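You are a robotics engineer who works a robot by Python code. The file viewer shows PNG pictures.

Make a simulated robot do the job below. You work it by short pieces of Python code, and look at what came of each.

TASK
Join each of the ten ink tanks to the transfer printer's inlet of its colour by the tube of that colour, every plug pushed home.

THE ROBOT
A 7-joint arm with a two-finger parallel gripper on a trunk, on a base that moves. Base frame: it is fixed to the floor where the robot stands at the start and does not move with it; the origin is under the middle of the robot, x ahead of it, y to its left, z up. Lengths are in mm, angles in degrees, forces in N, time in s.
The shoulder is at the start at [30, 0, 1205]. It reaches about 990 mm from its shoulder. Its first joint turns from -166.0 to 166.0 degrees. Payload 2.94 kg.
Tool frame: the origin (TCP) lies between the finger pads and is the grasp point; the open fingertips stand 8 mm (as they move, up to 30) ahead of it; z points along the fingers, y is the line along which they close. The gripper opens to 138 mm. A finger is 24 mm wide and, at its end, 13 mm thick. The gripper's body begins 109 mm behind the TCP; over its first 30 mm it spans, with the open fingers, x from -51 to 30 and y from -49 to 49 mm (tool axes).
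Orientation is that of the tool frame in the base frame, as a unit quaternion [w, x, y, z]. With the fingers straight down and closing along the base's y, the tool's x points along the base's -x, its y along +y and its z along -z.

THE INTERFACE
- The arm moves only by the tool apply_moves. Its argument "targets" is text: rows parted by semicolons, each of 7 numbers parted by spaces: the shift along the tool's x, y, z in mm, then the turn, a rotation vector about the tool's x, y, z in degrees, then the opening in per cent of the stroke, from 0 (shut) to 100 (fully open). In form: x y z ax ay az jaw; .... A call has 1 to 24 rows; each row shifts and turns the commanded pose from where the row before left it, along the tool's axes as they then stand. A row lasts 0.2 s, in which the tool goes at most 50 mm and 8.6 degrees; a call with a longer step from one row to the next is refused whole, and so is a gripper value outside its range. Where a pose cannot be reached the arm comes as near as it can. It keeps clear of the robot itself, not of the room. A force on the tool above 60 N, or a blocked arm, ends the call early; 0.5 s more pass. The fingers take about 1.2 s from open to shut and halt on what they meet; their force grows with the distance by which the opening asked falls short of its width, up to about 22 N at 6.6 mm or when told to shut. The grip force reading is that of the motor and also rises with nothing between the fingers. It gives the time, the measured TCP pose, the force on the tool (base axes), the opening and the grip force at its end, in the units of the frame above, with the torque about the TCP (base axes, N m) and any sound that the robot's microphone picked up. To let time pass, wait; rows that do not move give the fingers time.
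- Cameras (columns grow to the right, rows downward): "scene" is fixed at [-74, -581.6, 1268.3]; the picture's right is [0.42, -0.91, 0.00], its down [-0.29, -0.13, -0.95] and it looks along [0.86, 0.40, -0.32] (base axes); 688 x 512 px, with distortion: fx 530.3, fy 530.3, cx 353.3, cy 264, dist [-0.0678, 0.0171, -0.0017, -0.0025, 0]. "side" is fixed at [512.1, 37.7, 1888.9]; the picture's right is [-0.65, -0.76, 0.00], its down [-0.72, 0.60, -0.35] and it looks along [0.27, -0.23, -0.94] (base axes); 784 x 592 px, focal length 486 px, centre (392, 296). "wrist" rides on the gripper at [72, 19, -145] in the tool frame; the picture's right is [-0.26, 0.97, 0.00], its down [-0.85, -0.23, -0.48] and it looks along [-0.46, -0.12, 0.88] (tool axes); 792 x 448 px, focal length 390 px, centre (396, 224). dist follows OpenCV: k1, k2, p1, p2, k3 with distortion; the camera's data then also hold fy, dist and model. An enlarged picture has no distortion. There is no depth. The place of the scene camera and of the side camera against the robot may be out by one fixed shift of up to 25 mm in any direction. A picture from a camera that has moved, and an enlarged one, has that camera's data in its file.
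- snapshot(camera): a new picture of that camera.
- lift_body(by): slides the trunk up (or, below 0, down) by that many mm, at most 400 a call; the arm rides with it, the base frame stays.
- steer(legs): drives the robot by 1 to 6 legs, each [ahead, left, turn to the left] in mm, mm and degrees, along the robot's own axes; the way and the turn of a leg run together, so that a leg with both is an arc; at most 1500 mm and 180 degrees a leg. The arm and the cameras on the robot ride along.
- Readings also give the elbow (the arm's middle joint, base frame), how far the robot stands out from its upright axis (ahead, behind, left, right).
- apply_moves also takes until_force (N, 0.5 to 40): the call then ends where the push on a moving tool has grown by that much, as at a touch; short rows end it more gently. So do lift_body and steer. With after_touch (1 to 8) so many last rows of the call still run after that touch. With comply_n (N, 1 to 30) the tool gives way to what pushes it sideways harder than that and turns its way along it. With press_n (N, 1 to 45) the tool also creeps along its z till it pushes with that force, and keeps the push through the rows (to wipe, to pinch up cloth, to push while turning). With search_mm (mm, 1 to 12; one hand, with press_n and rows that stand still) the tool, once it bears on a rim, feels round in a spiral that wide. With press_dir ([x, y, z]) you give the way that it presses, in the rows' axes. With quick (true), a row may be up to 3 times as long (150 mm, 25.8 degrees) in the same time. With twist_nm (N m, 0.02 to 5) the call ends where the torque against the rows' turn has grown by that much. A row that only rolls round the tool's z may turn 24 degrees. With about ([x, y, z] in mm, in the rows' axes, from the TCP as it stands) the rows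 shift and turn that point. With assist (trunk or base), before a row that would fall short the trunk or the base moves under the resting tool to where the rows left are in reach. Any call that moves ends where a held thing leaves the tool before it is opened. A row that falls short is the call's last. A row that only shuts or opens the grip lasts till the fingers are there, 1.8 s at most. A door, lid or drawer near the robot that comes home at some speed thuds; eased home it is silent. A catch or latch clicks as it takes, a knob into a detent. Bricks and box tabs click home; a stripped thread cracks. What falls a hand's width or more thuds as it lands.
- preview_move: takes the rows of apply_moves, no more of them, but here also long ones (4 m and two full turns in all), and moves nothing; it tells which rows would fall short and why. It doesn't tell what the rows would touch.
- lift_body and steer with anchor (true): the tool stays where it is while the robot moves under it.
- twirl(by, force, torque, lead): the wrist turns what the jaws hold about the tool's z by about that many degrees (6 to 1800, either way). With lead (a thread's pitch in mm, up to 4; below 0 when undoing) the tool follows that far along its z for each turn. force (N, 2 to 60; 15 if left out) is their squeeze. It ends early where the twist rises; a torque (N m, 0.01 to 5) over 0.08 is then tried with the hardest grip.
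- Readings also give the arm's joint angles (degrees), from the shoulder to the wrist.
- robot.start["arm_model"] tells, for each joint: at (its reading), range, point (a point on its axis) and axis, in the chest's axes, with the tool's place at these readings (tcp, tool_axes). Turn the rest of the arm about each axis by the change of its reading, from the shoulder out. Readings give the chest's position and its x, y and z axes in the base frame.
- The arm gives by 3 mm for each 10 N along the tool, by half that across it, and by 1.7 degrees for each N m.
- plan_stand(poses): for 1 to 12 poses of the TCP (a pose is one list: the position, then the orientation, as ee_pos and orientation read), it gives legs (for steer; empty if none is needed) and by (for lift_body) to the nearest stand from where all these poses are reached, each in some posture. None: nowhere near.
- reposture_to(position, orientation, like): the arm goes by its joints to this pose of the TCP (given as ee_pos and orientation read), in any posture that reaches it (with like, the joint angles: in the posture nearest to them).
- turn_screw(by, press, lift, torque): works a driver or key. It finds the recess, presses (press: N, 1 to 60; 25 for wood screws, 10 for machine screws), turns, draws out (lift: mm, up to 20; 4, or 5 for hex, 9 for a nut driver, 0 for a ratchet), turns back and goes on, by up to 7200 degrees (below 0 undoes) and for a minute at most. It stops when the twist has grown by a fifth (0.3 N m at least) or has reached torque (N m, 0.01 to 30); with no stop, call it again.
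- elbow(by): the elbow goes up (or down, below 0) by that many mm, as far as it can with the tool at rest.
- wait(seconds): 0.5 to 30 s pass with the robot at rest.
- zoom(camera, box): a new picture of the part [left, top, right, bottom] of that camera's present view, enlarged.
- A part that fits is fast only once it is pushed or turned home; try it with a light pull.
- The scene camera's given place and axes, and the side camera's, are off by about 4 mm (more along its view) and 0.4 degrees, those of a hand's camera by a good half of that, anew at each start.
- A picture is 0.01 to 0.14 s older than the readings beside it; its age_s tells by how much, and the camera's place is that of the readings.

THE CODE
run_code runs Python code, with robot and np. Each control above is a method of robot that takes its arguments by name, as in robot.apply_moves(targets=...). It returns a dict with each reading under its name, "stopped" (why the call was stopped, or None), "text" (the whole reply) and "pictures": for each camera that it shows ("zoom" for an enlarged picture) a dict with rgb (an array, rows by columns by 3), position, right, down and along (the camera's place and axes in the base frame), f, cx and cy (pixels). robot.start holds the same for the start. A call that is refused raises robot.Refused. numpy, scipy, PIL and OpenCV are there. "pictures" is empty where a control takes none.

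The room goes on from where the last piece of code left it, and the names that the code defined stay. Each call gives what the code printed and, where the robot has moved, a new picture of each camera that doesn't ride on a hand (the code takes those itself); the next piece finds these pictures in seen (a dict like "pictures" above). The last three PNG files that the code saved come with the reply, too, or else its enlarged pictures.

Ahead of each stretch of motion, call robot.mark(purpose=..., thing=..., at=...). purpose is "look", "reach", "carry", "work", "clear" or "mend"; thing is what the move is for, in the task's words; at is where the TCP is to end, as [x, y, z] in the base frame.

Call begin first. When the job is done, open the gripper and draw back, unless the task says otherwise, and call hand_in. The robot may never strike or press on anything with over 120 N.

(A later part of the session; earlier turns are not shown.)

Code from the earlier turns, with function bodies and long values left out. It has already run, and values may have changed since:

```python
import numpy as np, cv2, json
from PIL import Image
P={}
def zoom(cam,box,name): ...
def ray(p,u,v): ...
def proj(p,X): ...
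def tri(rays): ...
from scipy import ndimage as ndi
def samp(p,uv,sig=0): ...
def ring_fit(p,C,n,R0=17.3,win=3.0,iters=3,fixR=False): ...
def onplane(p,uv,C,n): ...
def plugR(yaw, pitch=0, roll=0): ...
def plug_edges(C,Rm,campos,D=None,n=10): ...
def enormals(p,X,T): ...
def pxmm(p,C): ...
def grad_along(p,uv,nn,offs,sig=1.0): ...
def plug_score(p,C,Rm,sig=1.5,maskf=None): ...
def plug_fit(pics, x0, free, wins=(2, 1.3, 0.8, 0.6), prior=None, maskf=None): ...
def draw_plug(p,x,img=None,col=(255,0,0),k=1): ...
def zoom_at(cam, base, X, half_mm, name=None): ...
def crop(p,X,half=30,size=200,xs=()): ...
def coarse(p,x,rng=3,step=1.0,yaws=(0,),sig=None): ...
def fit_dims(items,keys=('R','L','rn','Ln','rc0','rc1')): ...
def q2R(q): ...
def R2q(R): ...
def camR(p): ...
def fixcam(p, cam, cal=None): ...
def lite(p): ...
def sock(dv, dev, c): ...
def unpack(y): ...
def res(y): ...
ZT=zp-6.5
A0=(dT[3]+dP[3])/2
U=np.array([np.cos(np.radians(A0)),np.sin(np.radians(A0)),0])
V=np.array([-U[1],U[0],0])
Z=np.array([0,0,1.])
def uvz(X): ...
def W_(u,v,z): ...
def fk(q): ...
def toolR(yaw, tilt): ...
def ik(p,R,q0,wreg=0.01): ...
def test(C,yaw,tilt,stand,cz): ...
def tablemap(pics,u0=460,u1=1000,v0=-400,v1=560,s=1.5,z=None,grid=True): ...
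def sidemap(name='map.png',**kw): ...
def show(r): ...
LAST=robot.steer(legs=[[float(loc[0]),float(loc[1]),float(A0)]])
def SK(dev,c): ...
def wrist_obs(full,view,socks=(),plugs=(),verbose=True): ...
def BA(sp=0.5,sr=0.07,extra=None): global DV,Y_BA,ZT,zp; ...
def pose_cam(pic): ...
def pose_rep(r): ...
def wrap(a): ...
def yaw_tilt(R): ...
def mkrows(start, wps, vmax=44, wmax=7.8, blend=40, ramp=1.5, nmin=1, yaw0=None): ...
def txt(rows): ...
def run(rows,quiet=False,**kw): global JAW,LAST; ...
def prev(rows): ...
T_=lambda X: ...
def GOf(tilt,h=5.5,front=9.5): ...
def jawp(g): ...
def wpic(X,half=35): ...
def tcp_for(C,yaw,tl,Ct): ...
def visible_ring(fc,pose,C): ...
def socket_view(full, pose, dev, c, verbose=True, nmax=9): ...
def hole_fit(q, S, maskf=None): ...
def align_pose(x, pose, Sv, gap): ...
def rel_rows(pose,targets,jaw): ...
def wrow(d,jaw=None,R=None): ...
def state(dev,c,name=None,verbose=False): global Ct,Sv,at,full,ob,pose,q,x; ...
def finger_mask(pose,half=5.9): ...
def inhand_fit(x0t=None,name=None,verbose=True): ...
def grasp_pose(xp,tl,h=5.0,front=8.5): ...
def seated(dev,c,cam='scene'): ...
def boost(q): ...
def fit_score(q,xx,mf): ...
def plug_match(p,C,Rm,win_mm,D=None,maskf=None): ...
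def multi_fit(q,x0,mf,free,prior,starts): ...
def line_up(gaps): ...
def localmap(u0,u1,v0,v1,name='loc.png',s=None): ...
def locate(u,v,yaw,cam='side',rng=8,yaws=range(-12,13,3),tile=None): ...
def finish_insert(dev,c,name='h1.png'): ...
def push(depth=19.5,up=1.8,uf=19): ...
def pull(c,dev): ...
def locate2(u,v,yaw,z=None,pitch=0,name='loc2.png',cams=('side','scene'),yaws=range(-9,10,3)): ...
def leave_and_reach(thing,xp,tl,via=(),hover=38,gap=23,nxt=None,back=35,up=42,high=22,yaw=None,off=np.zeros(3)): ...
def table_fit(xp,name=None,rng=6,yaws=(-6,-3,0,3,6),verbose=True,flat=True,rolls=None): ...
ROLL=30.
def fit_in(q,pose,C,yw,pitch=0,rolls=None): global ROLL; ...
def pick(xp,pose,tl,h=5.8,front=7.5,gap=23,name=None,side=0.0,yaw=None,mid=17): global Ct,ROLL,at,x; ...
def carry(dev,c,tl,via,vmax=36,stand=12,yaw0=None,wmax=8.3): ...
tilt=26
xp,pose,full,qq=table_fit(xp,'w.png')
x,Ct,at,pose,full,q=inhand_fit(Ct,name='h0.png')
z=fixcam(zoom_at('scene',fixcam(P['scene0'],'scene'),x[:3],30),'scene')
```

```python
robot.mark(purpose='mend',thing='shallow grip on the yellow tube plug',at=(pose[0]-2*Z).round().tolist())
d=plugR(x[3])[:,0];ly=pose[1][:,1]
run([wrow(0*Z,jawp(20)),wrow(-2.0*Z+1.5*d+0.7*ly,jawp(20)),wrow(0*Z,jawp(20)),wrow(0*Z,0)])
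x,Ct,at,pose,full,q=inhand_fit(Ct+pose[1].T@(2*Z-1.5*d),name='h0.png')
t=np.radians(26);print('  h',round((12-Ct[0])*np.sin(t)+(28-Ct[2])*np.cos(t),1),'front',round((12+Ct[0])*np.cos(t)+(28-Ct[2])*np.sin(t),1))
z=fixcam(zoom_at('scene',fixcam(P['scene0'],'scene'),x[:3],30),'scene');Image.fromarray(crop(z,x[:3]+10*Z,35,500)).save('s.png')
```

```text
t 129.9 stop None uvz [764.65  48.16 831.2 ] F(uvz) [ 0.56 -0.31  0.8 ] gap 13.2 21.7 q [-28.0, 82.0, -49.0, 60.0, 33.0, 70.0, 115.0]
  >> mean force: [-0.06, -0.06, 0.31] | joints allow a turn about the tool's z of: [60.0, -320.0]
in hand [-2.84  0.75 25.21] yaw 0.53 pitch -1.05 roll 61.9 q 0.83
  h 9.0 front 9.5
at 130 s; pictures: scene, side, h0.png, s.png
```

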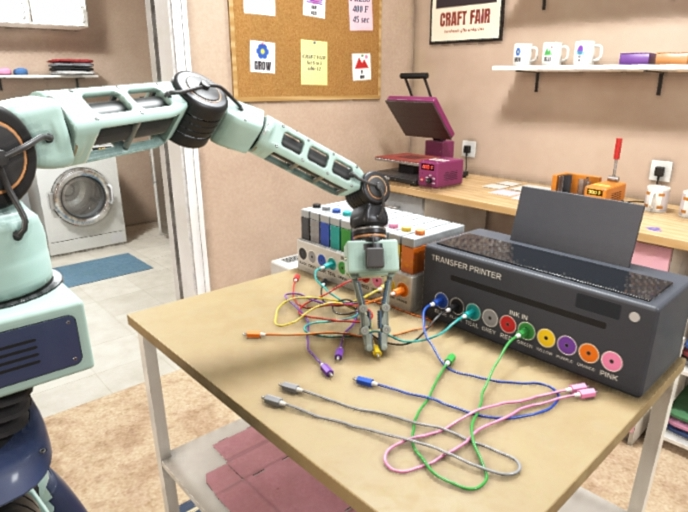

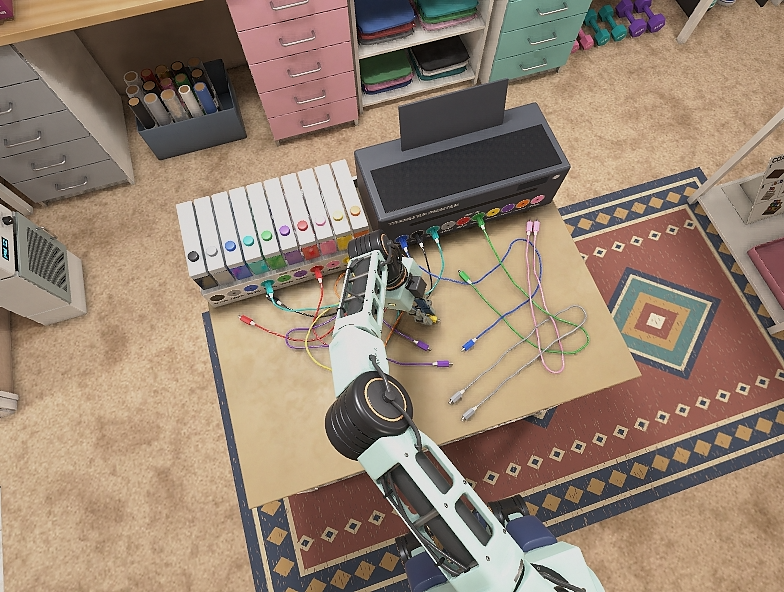

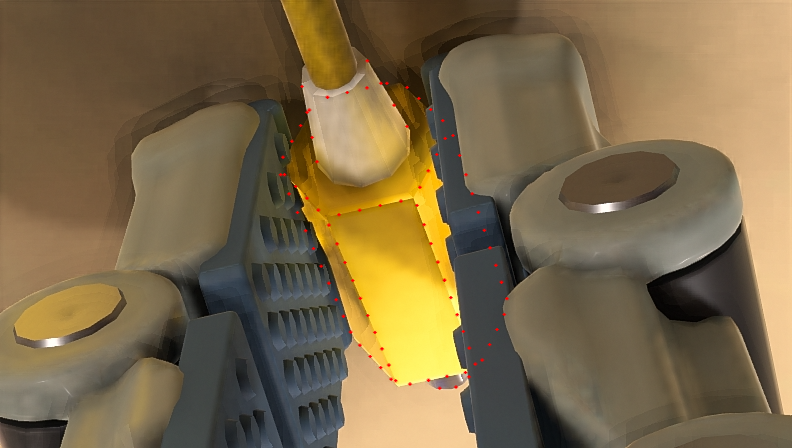

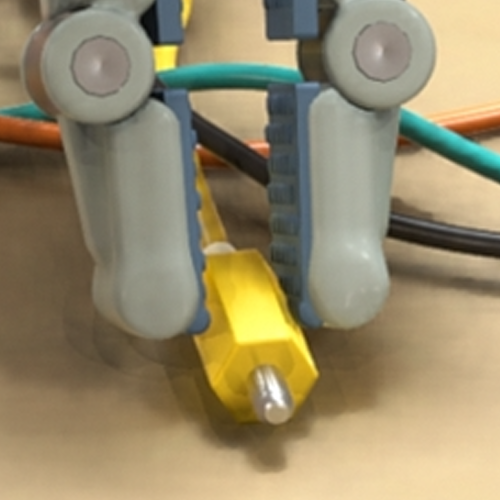

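```python
if carry('P','yellow',26.5,[(755,28,845,-120),(780,-50,885,-85),(850,-150,890,-40),(900,-190,868,-3)]):
    e=state('P','yellow');Image.fromarray(full['rgb']).save('w.png')
MP=sidemap(s=1.3)
```

```text
t 134.1 stop None uvz [ 905.08 -192.27  872.5 ] F(uvz) [ 0.03  0.98 -0.9 ] gap 13.2 22.4 q [32.0, 70.0, 13.0, 58.0, 2.0, 29.0, -31.0]
  >> joints allow a turn about the tool's z of: [230.0, -170.0]
in hand [-2.96  0.61 25.67] yaw -0.13 pitch -0.35 roll 62.1 q 0.82
  tip-socket [-8.65 -1.18 -0.41] centre-socket [-31.15  -1.04  -0.27] yaw -0.3 pitch -0.4 tilt 26.6 nrings 4
at 134 s; pictures: scene, side, w.png, map.png
```

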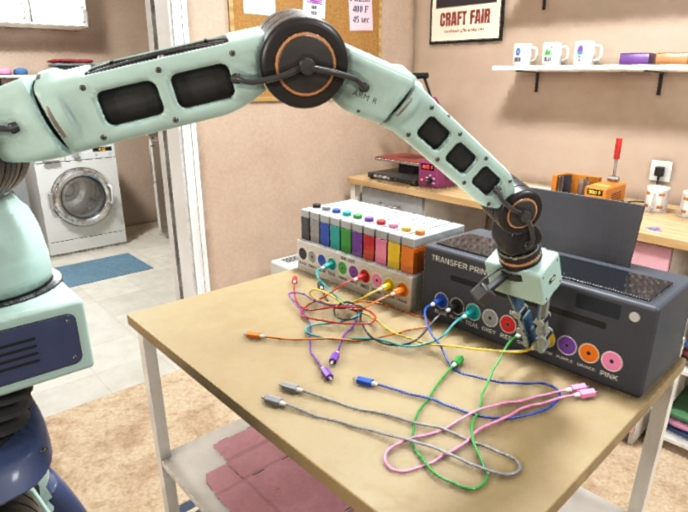

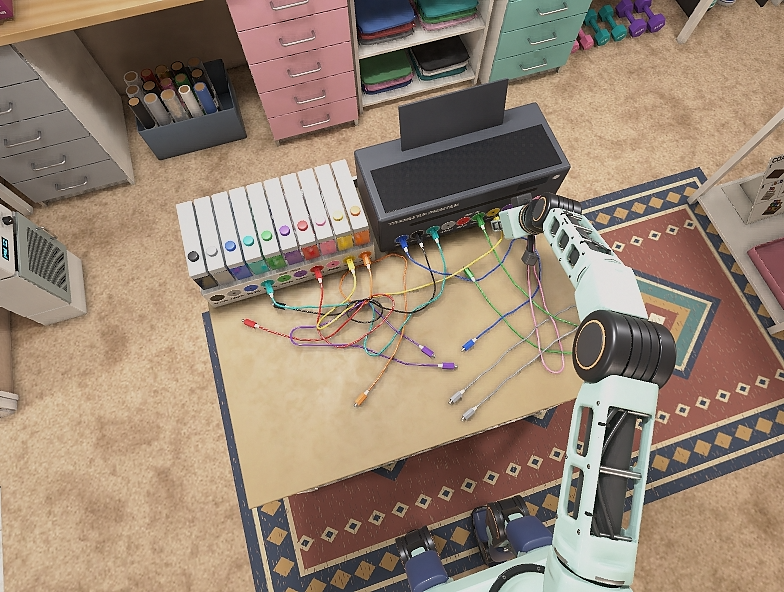

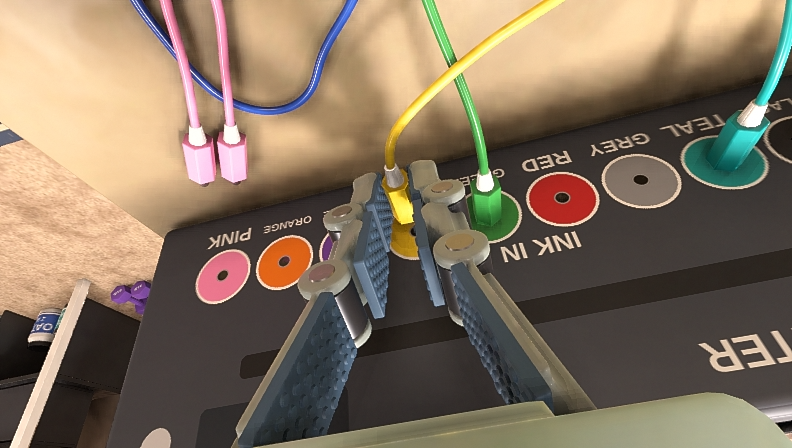

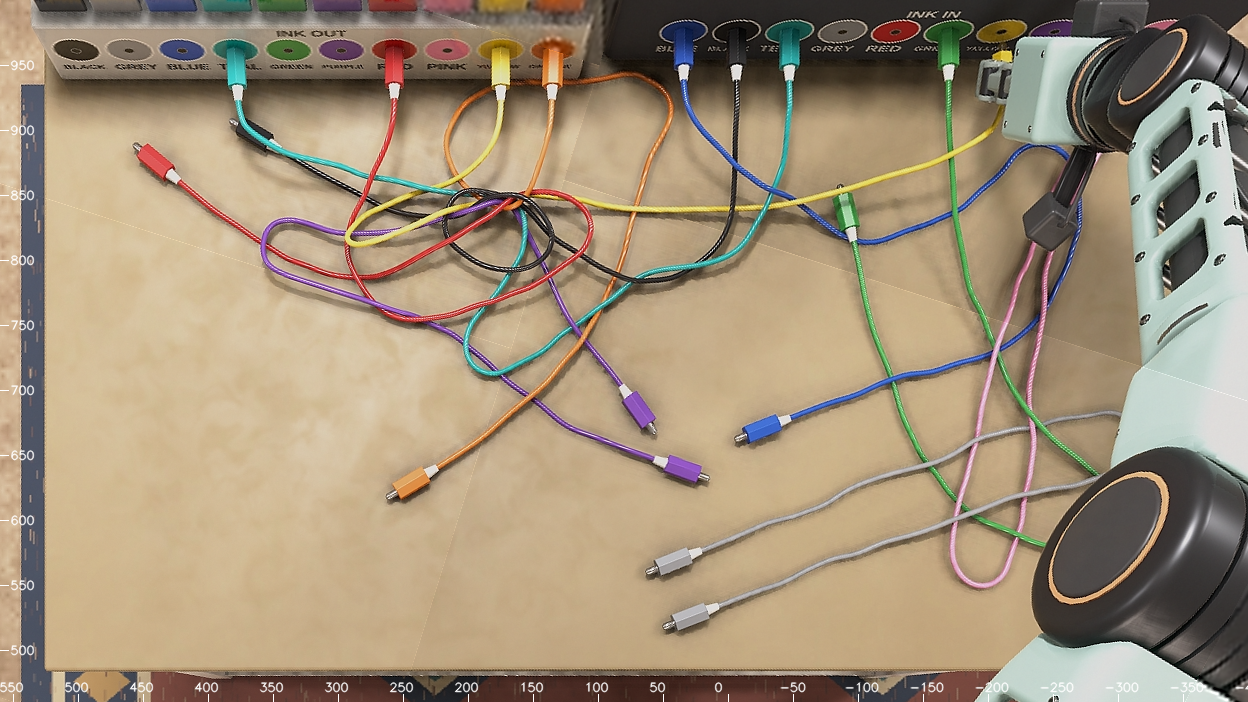

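```python
print(finish_insert('P','yellow'))
sc0=fixcam(P['scene0'],'scene')
a=zoom_at('scene',sc0,W_(850,300,ZT+15),90)['rgb'];b=zoom_at('scene',sc0,W_(830,-70,ZT+15),60)['rgb']
Image.fromarray(np.hstack([a[:500],b[:500]])).save('s.png')
localmap(700,950,70,480)
```

```text
in hand [-2.8   0.63 25.68] yaw -0.12 pitch -0.31 roll 62.1 q 0.85
  tip-socket [-8.71 -1.17 -0.36] centre-socket [-31.21  -1.03  -0.24] yaw -0.3 pitch -0.3 tilt 26.6 nrings 4
in hand [-2.75  0.65 25.55] yaw -0.09 pitch -0.07 roll 62.3 q 0.85
  tip-socket [-2.78  0.61 -0.6 ] centre-socket [-25.28   0.58  -0.57] yaw 0.1 pitch -0.1 tilt 27.0 nrings 5
t 137.5 stop stopped in row 9: the force on the tool changed by as much as was asked; the commanded pose now lies on the row's line, as far along as the tool got uvz [ 921.72 -192.27  873.5 ] F(uvz) [-4.14  1.66  4.2 ] gap 13.2 22.4 q [30.0, 74.0, 12.0, 49.0, 1.0, 35.0, -30.0]
  >> joints allow a turn about the tool's z of: [220.0, -160.0] | heard: snap | stopped in row 9: the force on the tool changed by as much as was asked; the commanded pose now lies on the row's line, as far along as the tool got
in hand [-3.03  0.62 25.71] yaw 0.23 pitch 1.14 roll 62.3 q 0.84
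  tip-socket [7.86 0.2  1.23] centre-socket [-14.64   0.06   0.78] yaw 0.4 pitch 1.1 tilt 25.7 nrings 5
t 138.6 stop None uvz [ 921.28 -192.24  873.  ] F(uvz) [7.91 0.21 0.  ] gap 13.2 22.2 q [31.0, 73.0, 13.0, 51.0, 2.0, 34.0, -31.0]
  >> mean force: [6.83, -2.52, 0.35] | joints allow a turn about the tool's z of: [230.0, -160.0]
pull holds 7.9
True
at 139 s; pictures: scene, side, h1.png, s.png, loc.png
```

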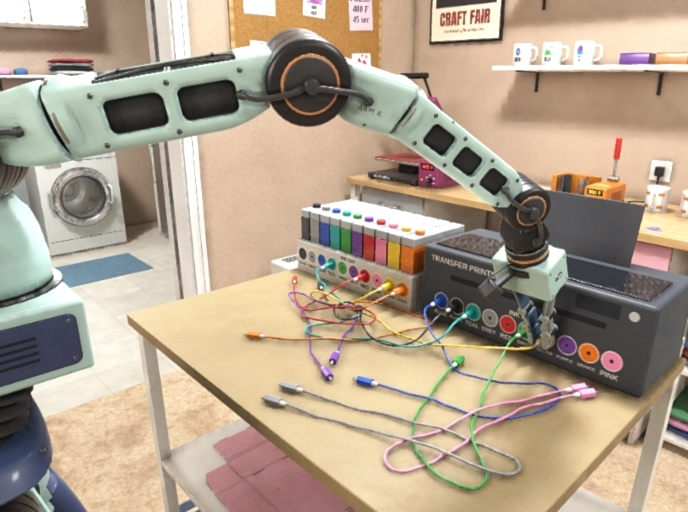

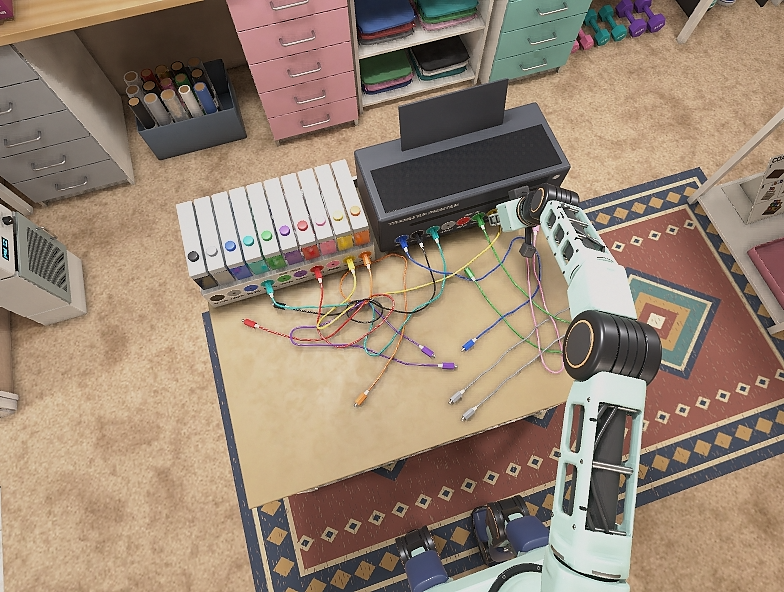

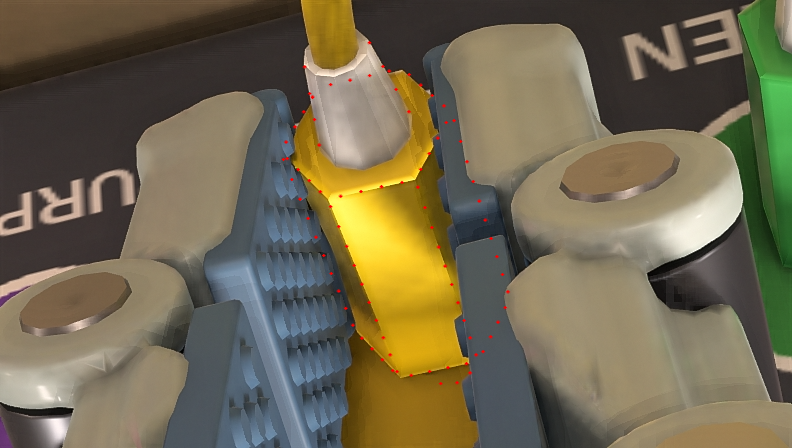

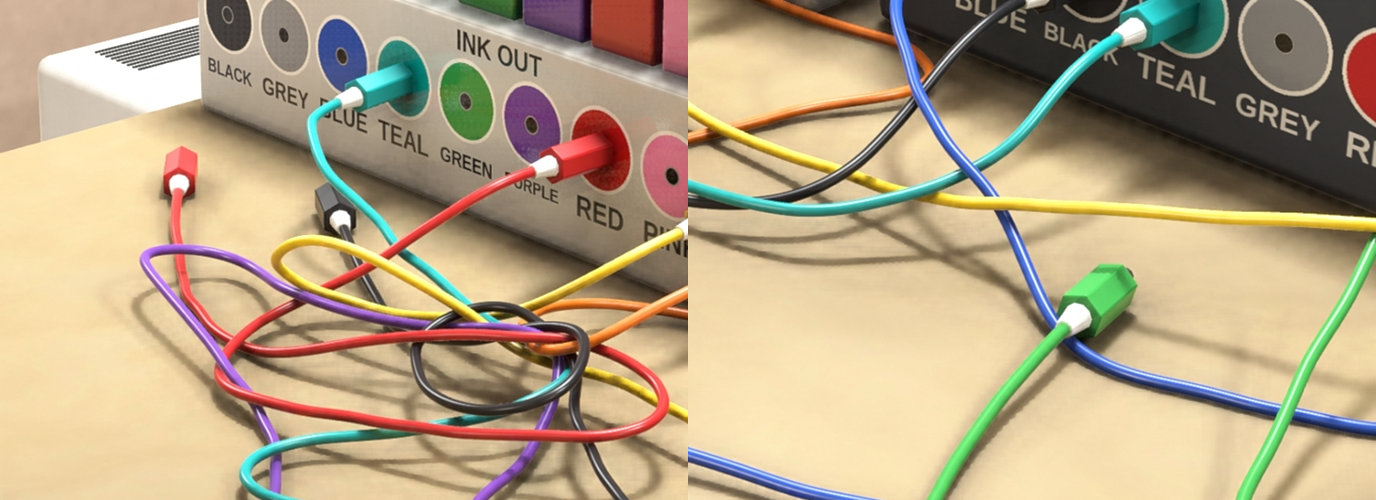

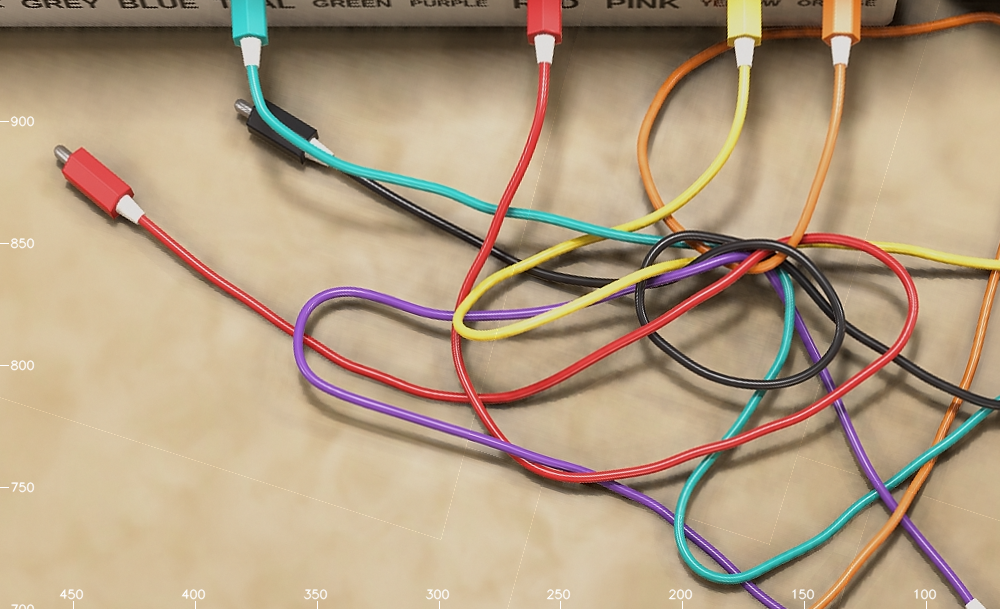

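```python
xk=locate2(891,365,60,name='loc2.png')
zs_=fixcam(zoom_at('side',fixcam(P['side0'],'side'),W_(870,320,820),100),'side');zc_=fixcam(zoom_at('scene',sc0,W_(870,320,820),90),'scene')
def colmask(p,c):
    hsv=cv2.cvtColor(p['rgb'],cv2.COLOR_RGB2HSV).astype(int);h,s,v=hsv[...,0],hsv[...,1],hsv[...,2]
    rg={'teal':(82,96),'red':(174,184),'yellow':(23,32),'green':(50,72),'blue':(105,120),'purple':(130,146),'orange':(8,17),'pink':(158,172)}[c]
    hh=np.where((h<rg[0])&(rg[1]>179),h+180,h)
    return (hh>=rg[0])&(hh<=rg[1])&(s>(60 if c=='pink' else 125 if c in('yellow','orange') else 90))&(v>70)
def trace3d(c,pa,pb,vs,urng,zrng=(803,862),axis='v'):
    Da=ndi.distance_transform_edt(colmask(pa,c));Db=ndi.distance_transform_edt(colmask(pb,c));out=[]
    for v in vs:
        uu,zz=np.meshgrid(np.arange(*urng,0.5),np.arange(*zrng,0.5))
        X=(uu[...,None]*U+v*V if axis=='v' else uu[...,None]*V+v*U)+zz[...,None]*Z;X=X.reshape(-1,3);sc=[]
        for p,D in((pa,Da),(pb,Db)):
            uv=proj(p,X)-0.5;sc.append(ndi.map_coordinates(D,[uv[:,1],uv[:,0]],order=1)/pxmm(p,X[0]))
        s=np.minimum(np.minimum(*sc),2.2)
        if s.max()>0.4: out.append(uvz(X[s>0.8*s.max()].mean(0)).round(0).tolist())
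    return out
print(trace3d('teal',zs_,zc_,range(370,240,-10),(820,900)))
print(trace3d('red',zs_,zc_,range(900,820,-10),(240,310),axis='u'))
Rk=toolR(A0,34);print(robot.plan_stand(poses=[list(map(float,tcp_for(SK('T','black')-3*U,A0,t_,GOf(t_,6.5,7.5))))+R2q(toolR(A0,t_)) for t_ in(32,)])['text'])
```

```text
located [894.9  363.71 808.11] yaw 58.8 pitch -0.1 roll 27 q 0.51
[[898.0, 370.0, 820.0], [885.0, 360.0, 834.0], [876.0, 350.0, 838.0], [870.0, 340.0, 841.0], [867.0, 330.0, 837.0], [866.0, 320.0, 835.0], [864.0, 310.0, 833.0], [863.0, 300.0, 831.0], [860.0, 290.0, 828.0], [854.0, 280.0, 831.0], [855.0, 270.0, 825.0], [855.0, 260.0, 823.0], [853.0, 250.0, 822.0]]
[[900.0, 255.0, 852.0], [890.0, 256.0, 850.0], [880.0, 259.0, 848.0], [870.0, 263.0, 843.0], [860.0, 269.0, 835.0], [850.0, 275.0, 828.0], [840.0, 281.0, 822.0], [830.0, 287.0, 816.0]]
legs: [[0.0, 300.0, 0.0]]
by: -100.0
at 139 s; pictures: scene, side, loc2.png
```

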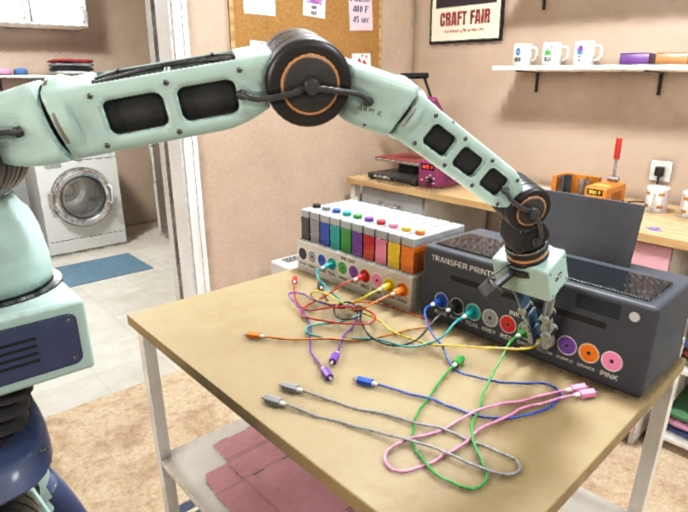

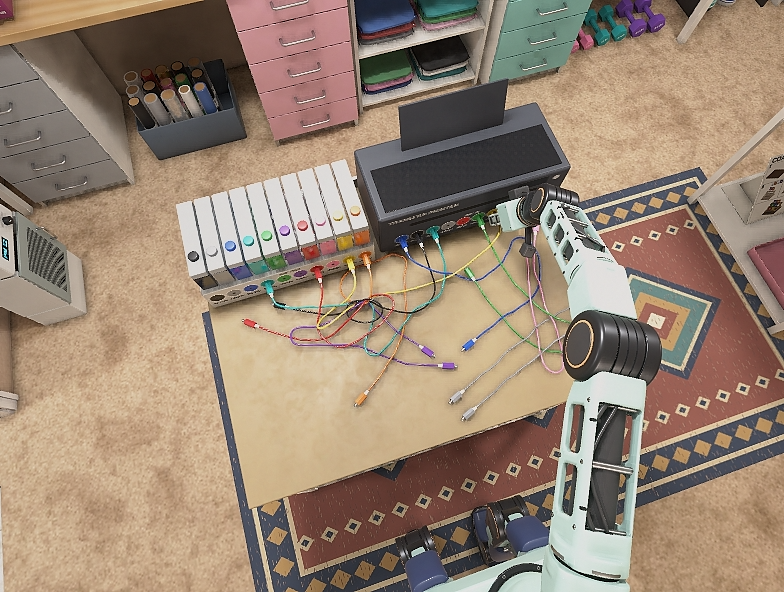

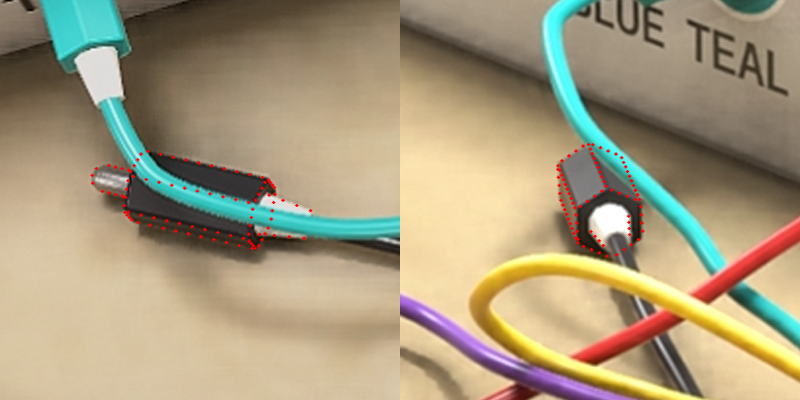

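```python
def leave(thing,back=35,up=45,side=0):
    p,R=pose_rep(LAST);y0,t0=yaw_tilt(R)
    robot.mark(purpose='clear',thing=thing,at=(p-back*U+up*Z+side*V).round().tolist())
    run([np.r_[0,0,0,0,0,0,jawp(23)]],quiet=True);p,R=pose_rep(LAST)
    return run(mkrows((p,R),[(p-9*U+16*Z,y0,t0,jawp(23)),(p-back*U+up*Z+side*V,y0,t0,jawp(23))],blend=30,ramp=1.5),quiet=True)
def step(dv):
    global LAST
    b=LAST['robot x, y, heading'];cur=uvz([b[0],b[1],0]);hd=np.radians(b[2]-A0)
    du=171-uvz(LAST['chest position'])[0]
    loc=np.array([[np.cos(hd),np.sin(hd)],[-np.sin(hd),np.cos(hd)]])@np.array([du,dv])
    LAST=robot.steer(legs=[[float(loc[0]),float(loc[1]),0.]]);show(LAST);print('chest',uvz(LAST['chest position']),LAST['robot x, y, heading'],LAST['stands out'])
leave('yellow tube plug',back=45,up=65,side=30)
tilt=27;yk=xk[3];dk=plugR(yk)[:,0];lk=plugR(yk)[:,1]
gk_=grasp_pose(xk,tilt,6.2,7.5)
robot.mark(purpose='reach',thing='black tube plug',at=gk_.round().tolist())
step(135)
pA=gk_-32*dk-26*lk
rows=mkrows(pose_rep(LAST),[(W_(845,200,935),A0+30,tilt,jawp(23)),(pA+75*Z,yk-8,tilt,jawp(23)),(pA+45*Z,yk-8,tilt,jawp(23))],ramp=2);print(prev(rows));run(rows)
xp,pose,full,qq=table_fit(xk,'w.png')
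```

```text
t 142.5 stop None uvz [873.13 -27.18 937.5 ] F(uvz) [-0.82 -0.12  0.8 ] gap 23.0 0.1 q [32.0, 57.0, 13.0, 73.0, 2.0, 28.0, -29.0]
chest [ 170.78  225.72 1206.3 ] [243.3, 144.7, -22.4] [726.0, 283.0, 283.0, 303.0]
every row is in reach
t 145.1 stop None uvz [893.42 309.76 878.3 ] F(uvz) [-0.33 -0.24  0.3 ] gap 23.0 0.1 q [18.0, 68.0, 30.0, 70.0, -9.0, 32.0, -53.0]
  >> joints allow a turn about the tool's z of: [260.0, -150.0]
view shift [-0.84 -1.15  0.28] 2 | plug [894.38 362.48 808.29] yaw 58.5 pitch -0.1 roll 26.6 q 0.64 | free [894.73 362.99 807.7 ] pitch 0.2 q 0.64
at 145 s; pictures: scene, side, w.png
```

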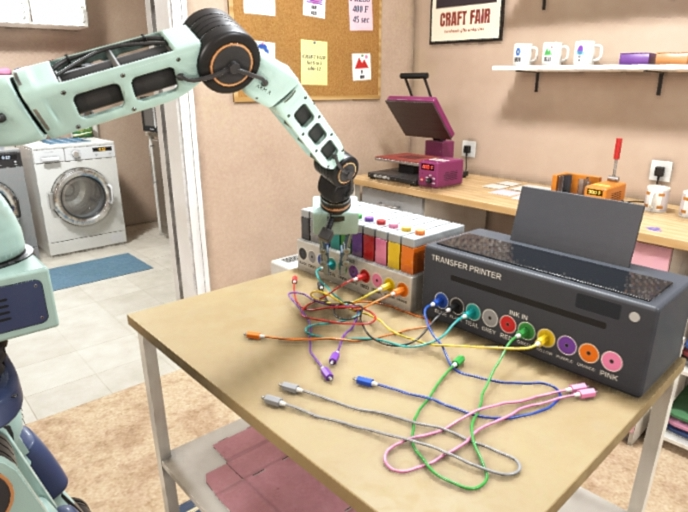

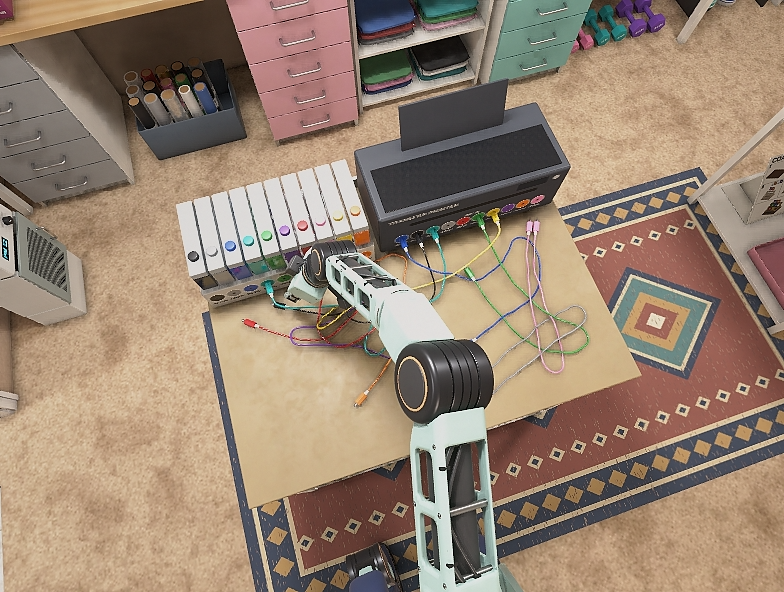

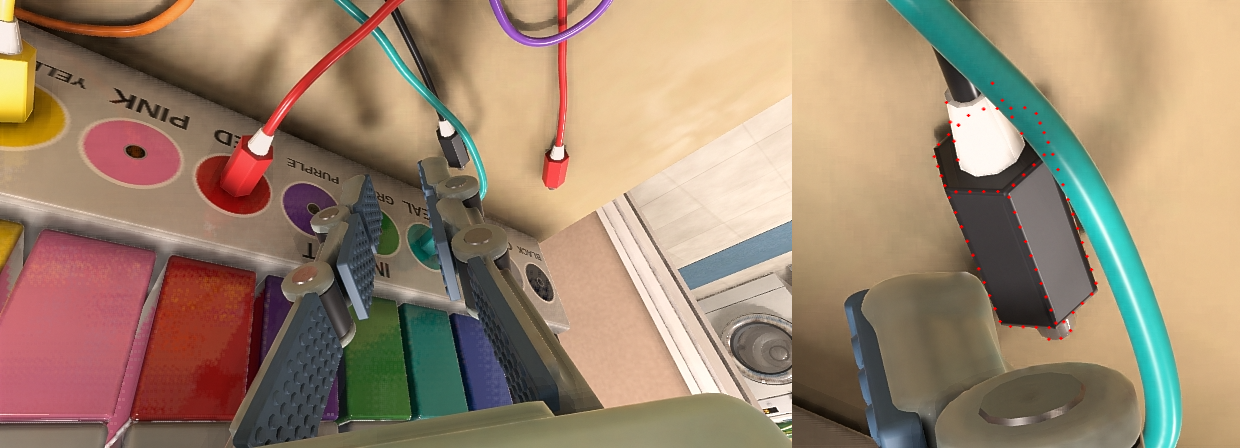

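```python
yk=xp[3];dk=plugR(yk)[:,0];lk=plugR(yk)[:,1];gk_=grasp_pose(xp,tilt,6.0,7.5)-0.4*lk;J=jawp(23)
wps=[(gk_-32*dk-26*lk+11*Z,yk-8,tilt,J),(gk_-32*dk+11*Z,yk,tilt,J),(gk_-14*dk+4*Z,yk,tilt,J),(gk_+2*Z,yk,tilt,J)]
rows=mkrows(pose,wps,vmax=9,blend=7,ramp=1.5);print(len(rows),prev(rows));run(rows)
xp,pose,full,qq=table_fit(xp,'w.png')
print('plug in tool',pose[1].T@(xp[:3]-pose[0]),GOf(tilt,6,7.5))
```

```text
12 every row is in reach
t 147.9 stop None uvz [883.7  347.27 832.6 ] F(uvz) [-0.16 -1.47 -0.1 ] gap 22.7 0.0 q [15.0, 74.0, 32.0, 66.0, -11.0, 31.0, -58.0]
  >> joints allow a turn about the tool's z of: [270.0, -140.0]
view shift [-0.04 -1.58  0.83] 2 | plug [895.38 367.75 808.84] yaw 51.3 pitch -0.6 roll 26.9 q 0.72 | free [887.71 358.62 817.2 ] pitch -2.8 q 0.78
plug in tool [-9.22  1.95 33.2 ] [-3.09  0.   28.96]
at 148 s; pictures: scene, side, w.png
```

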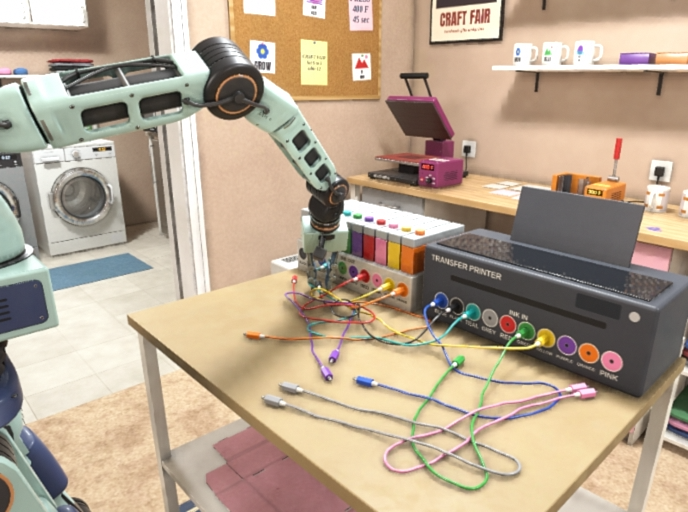

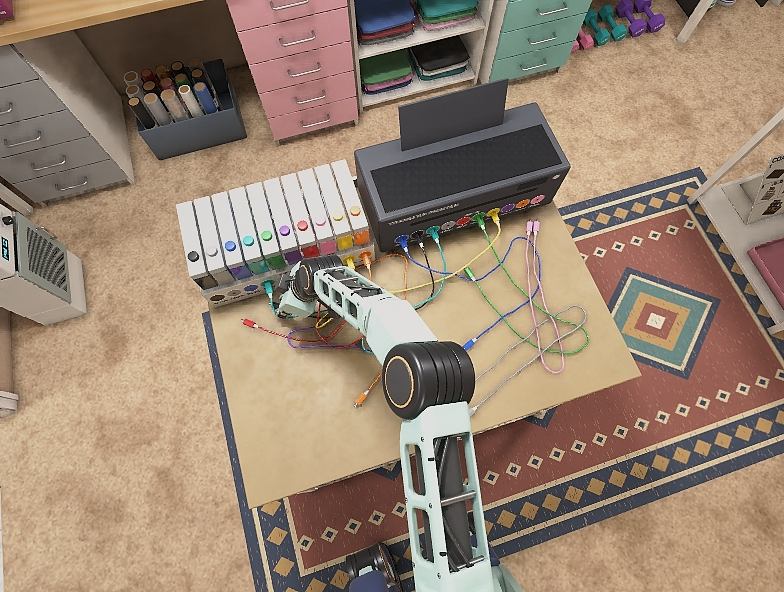

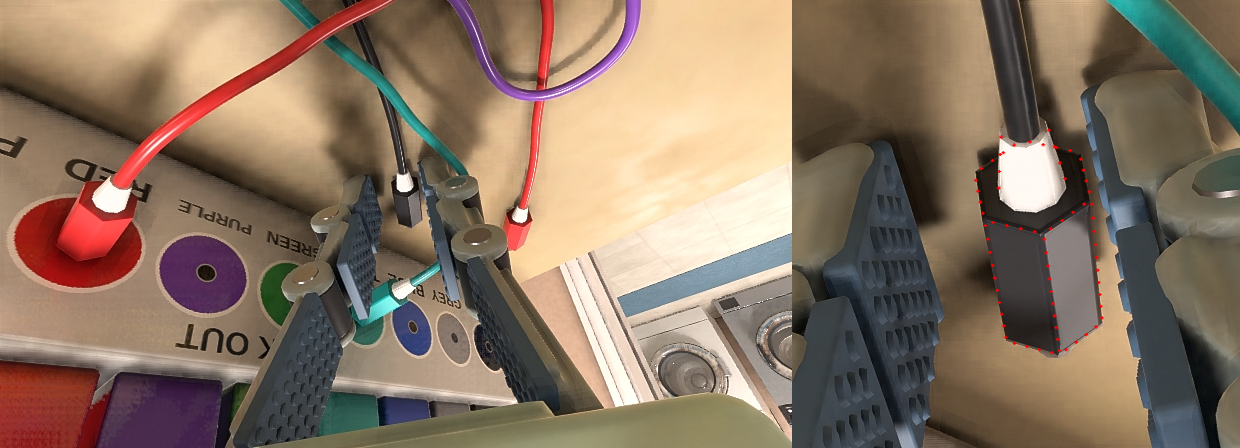

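```python
q,pose,full=wpic(xp[:3],20);mf=finger_mask(pose,11.4);qb=boost(q)
los=xp[:3]-q['position'];los/=np.linalg.norm(los);ims=[]
for dl in(3,0,-3,-6,-9,-12):
    x0=xp.copy();x0[:3]+=dl*los
    xx,_=plug_fit([qb],x0,[0,1,3,4,5],wins=(0.6,0.4,0.3),prior=[3,3,1,3,3,4],maskf=mf)
    print(dl,uvz(xx[:3]),xx[3:]-[A0,0,0],round(fit_score(qb,xx,mf),2))
    if dl in(0,-6,-12): ims.append(draw_plug(q,xx)[:,220:570])
Image.fromarray(np.hstack(ims)).save('w.png')
z=fixcam(zoom_at('scene',sc0,xp[:3],30),'scene');Image.fromarray(crop(z,xp[:3]+10*Z,45,500,[xp])).save('s.png')
```

```text
3 [896.93 369.74 807.  ] [51.28  0.07 26.34] 0.62
0 [895.43 367.78 808.84] [51.25 -0.71 26.7 ] 0.67
-3 [893.88 365.85 810.69] [51.46 -1.55 26.6 ] 0.69
-6 [892.18 363.83 812.53] [51.62 -1.95 27.19] 0.7
-9 [890.48 361.85 814.37] [51.46 -2.6  28.13] 0.8
-12 [888.95 360.08 816.21] [51.66 -2.79 28.86] 0.76
at 148 s; pictures: w.png, s.png
```

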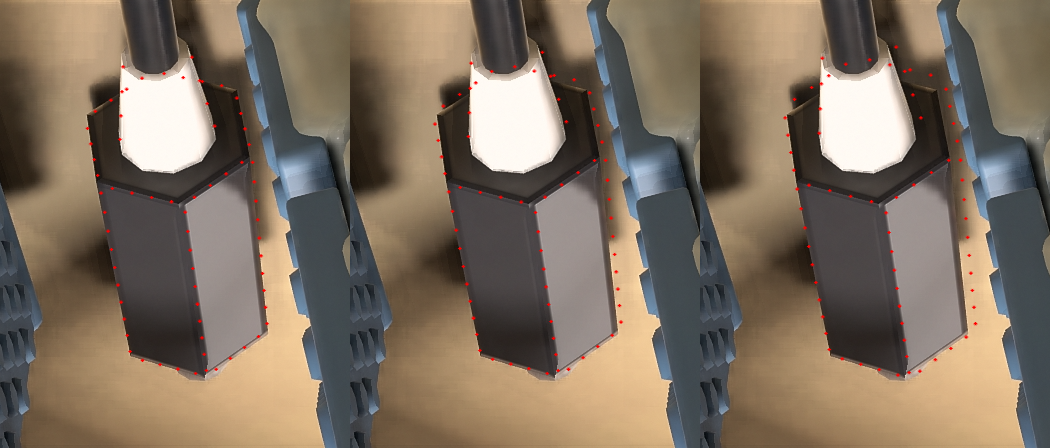

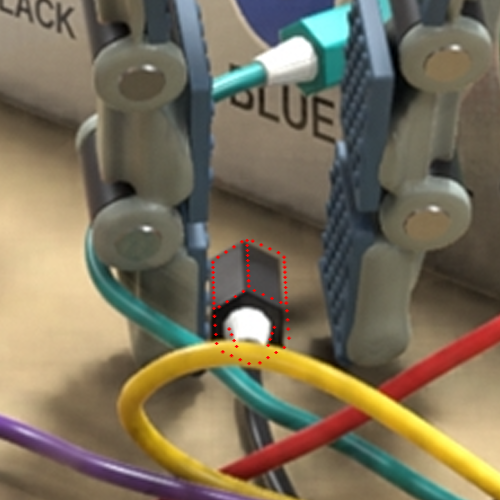

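```python
def pick(xp,pose,tl,h=6.2,front=7.0,gap=23,name=None,side=0.0,yaw=None,mid=17):
    global x,Ct,at,ROLL
    xq=xp.copy();y0=yaw_tilt(pose[1])[0];yw=y0+wrap((xp[3] if yaw is None else A0+yaw)-y0);xq[3]=yw;ROLL=xp[5]
    g=grasp_pose(xq,tl,h,front)+toolR(yw,tl)[:,1]*(side-0.4)
    rows=mkrows(pose,([(g+mid*Z,yw,tl,jawp(gap))] if mid else [])+[(g,yw,tl,jawp(gap))],vmax=16 if mid else 5,ramp=2)
    run(rows+[np.r_[np.zeros(6),jawp(gap)]],quiet=True)
    f=uvz(LAST['wrist_force']);print('down F',f)
    if LAST['stopped'] or f[2]>5: print('NOT CLOSED');return False
    run([np.zeros(7)])
    x,Ct,at,po,full,q=inhand_fit(GOf(tl,h,front),name=name)
    t=np.radians(tl);print('  h',round((12-Ct[0])*np.sin(t)+(28-Ct[2])*np.cos(t),1),'front',round((12+Ct[0])*np.cos(t)+(28-Ct[2])*np.sin(t),1))
    return 12.5<LAST['finger_gap']<17 and abs(wrap(x[3]-yaw_tilt(po[1])[0]))<2.8
ok=pick(xp,pose,tilt,front=7.5,mid=0,yaw=53,name='h0.png')
if ok:
    c=uvz(x[:3]);d_=uvz(plugR(A0+53)[:,0]);l_=uvz(plugR(A0+53)[:,1]);b=c-34*d_-5*l_
    if carry('T','black',tilt-x[4],[(*(c-12*d_)[:2],814,53),(b[0],b[1],822,53),(b[0],b[1],886,50),(878,420,888,22),(893,487,864,0)],vmax=28):
        e=state('T','black','h1.png');Image.fromarray(full['rgb']).save('w.png')
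```

```text
down F [-0.16 -0.93 -0.2 ]
t 150.0 stop None uvz [883.48 354.96 830.9 ] F(uvz) [ 0.13 -0.59 -0.3 ] gap 15.1 21.8 q [13.0, 72.0, 29.0, 69.0, -10.0, 28.0, -52.0]
  >> mean force: [-0.7, -0.67, 0.22] | joints allow a turn about the tool's z of: [270.0, -150.0]
in hand [-3.93  0.77 26.61] yaw -0.12 pitch -1.95 roll 25.4 q 0.79
  h 8.5 front 7.8
t 152.9 stop None uvz [889.35 488.84 873.3 ] F(uvz) [-0.38 -0.91  0.1 ] gap 15.1 22.0 q [-38.0, 67.0, -22.0, 69.0, 14.0, 21.0, 21.0]
  >> joints allow a turn about the tool's z of: [180.0, -240.0]
in hand [-5.    0.81 28.78] yaw 0.75 pitch 1.82 roll 31.3 q 0.85
  tip-socket [-7.37  1.59  1.15] centre-socket [-29.86   1.38   0.43] yaw 0.5 pitch 1.8 tilt 29.1 nrings 4
at 153 s; pictures: scene, side, h0.png, h1.png, w.png
```

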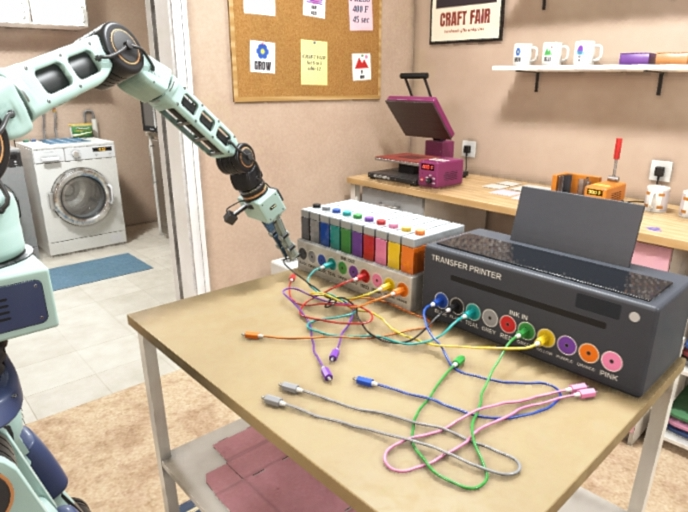

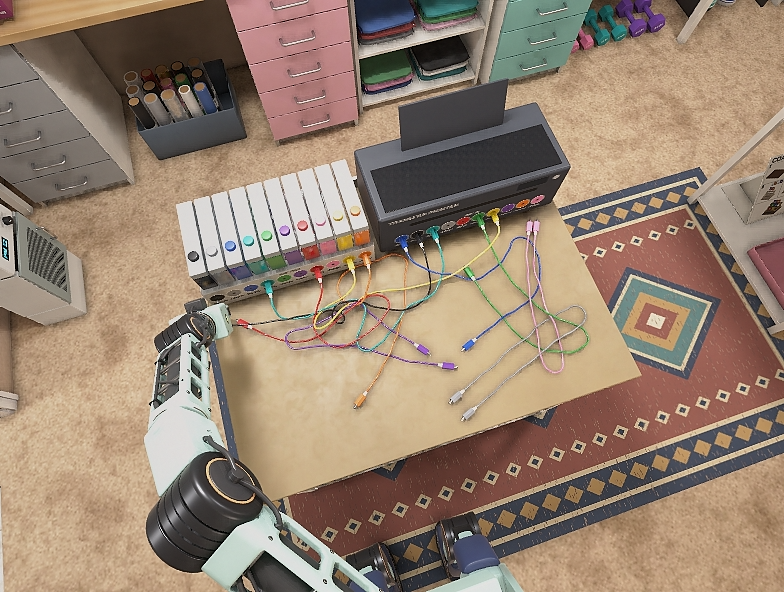

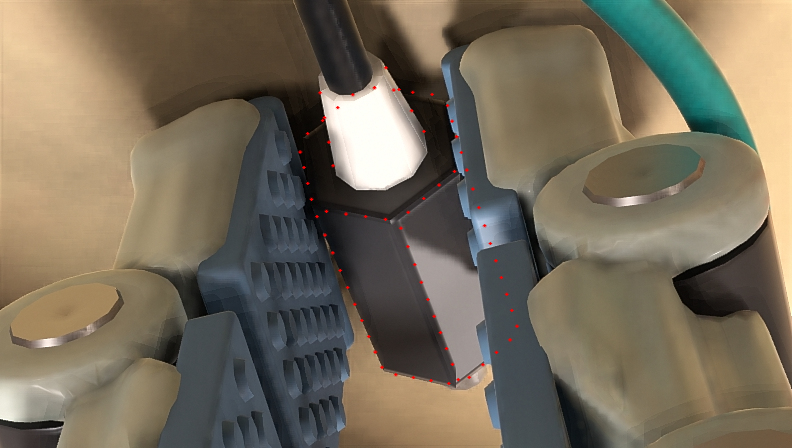

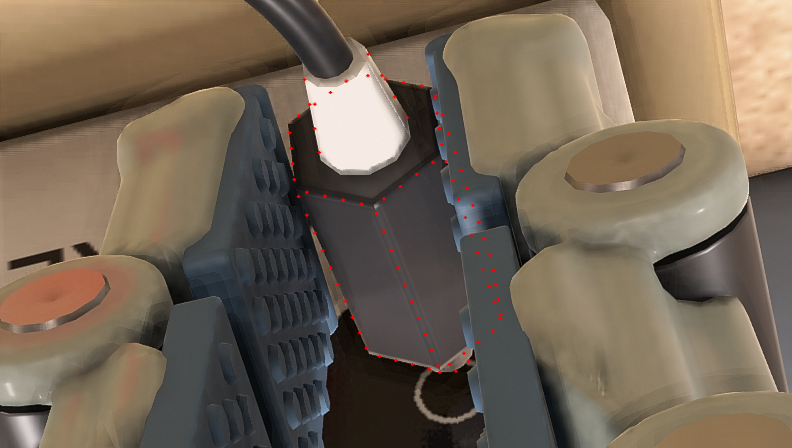

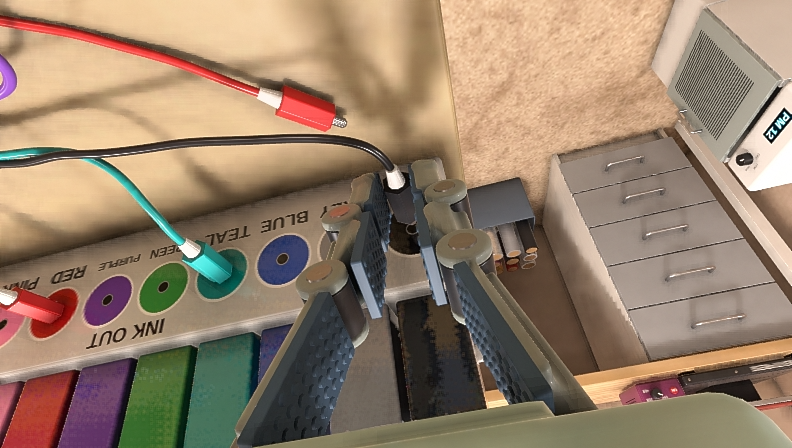

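```python
print(finish_insert('T','black'))
MP=sidemap(s=1.3)
a=zoom_at('scene',sc0,W_(850,330,ZT+15),120)['rgb'];Image.fromarray(a).save('s.png')
```

```text
in hand [-5.06  0.78 28.93] yaw 0.68 pitch 1.8 roll 30.9 q 0.82
  tip-socket [-7.25  1.53  1.04] centre-socket [-29.74   1.35   0.33] yaw 0.5 pitch 1.8 tilt 29.1 nrings 4
in hand [-5.18  0.74 29.19] yaw 0.74 pitch 0.12 roll 30.9 q 0.83
  tip-socket [-1.07 -0.11 -1.51] centre-socket [-23.57  -0.05  -1.56] yaw -0.2 pitch 0.1 tilt 27.3 nrings 5
CHECK at mouth
False
at 154 s; pictures: scene, side, h1.png, map.png, s.png
```

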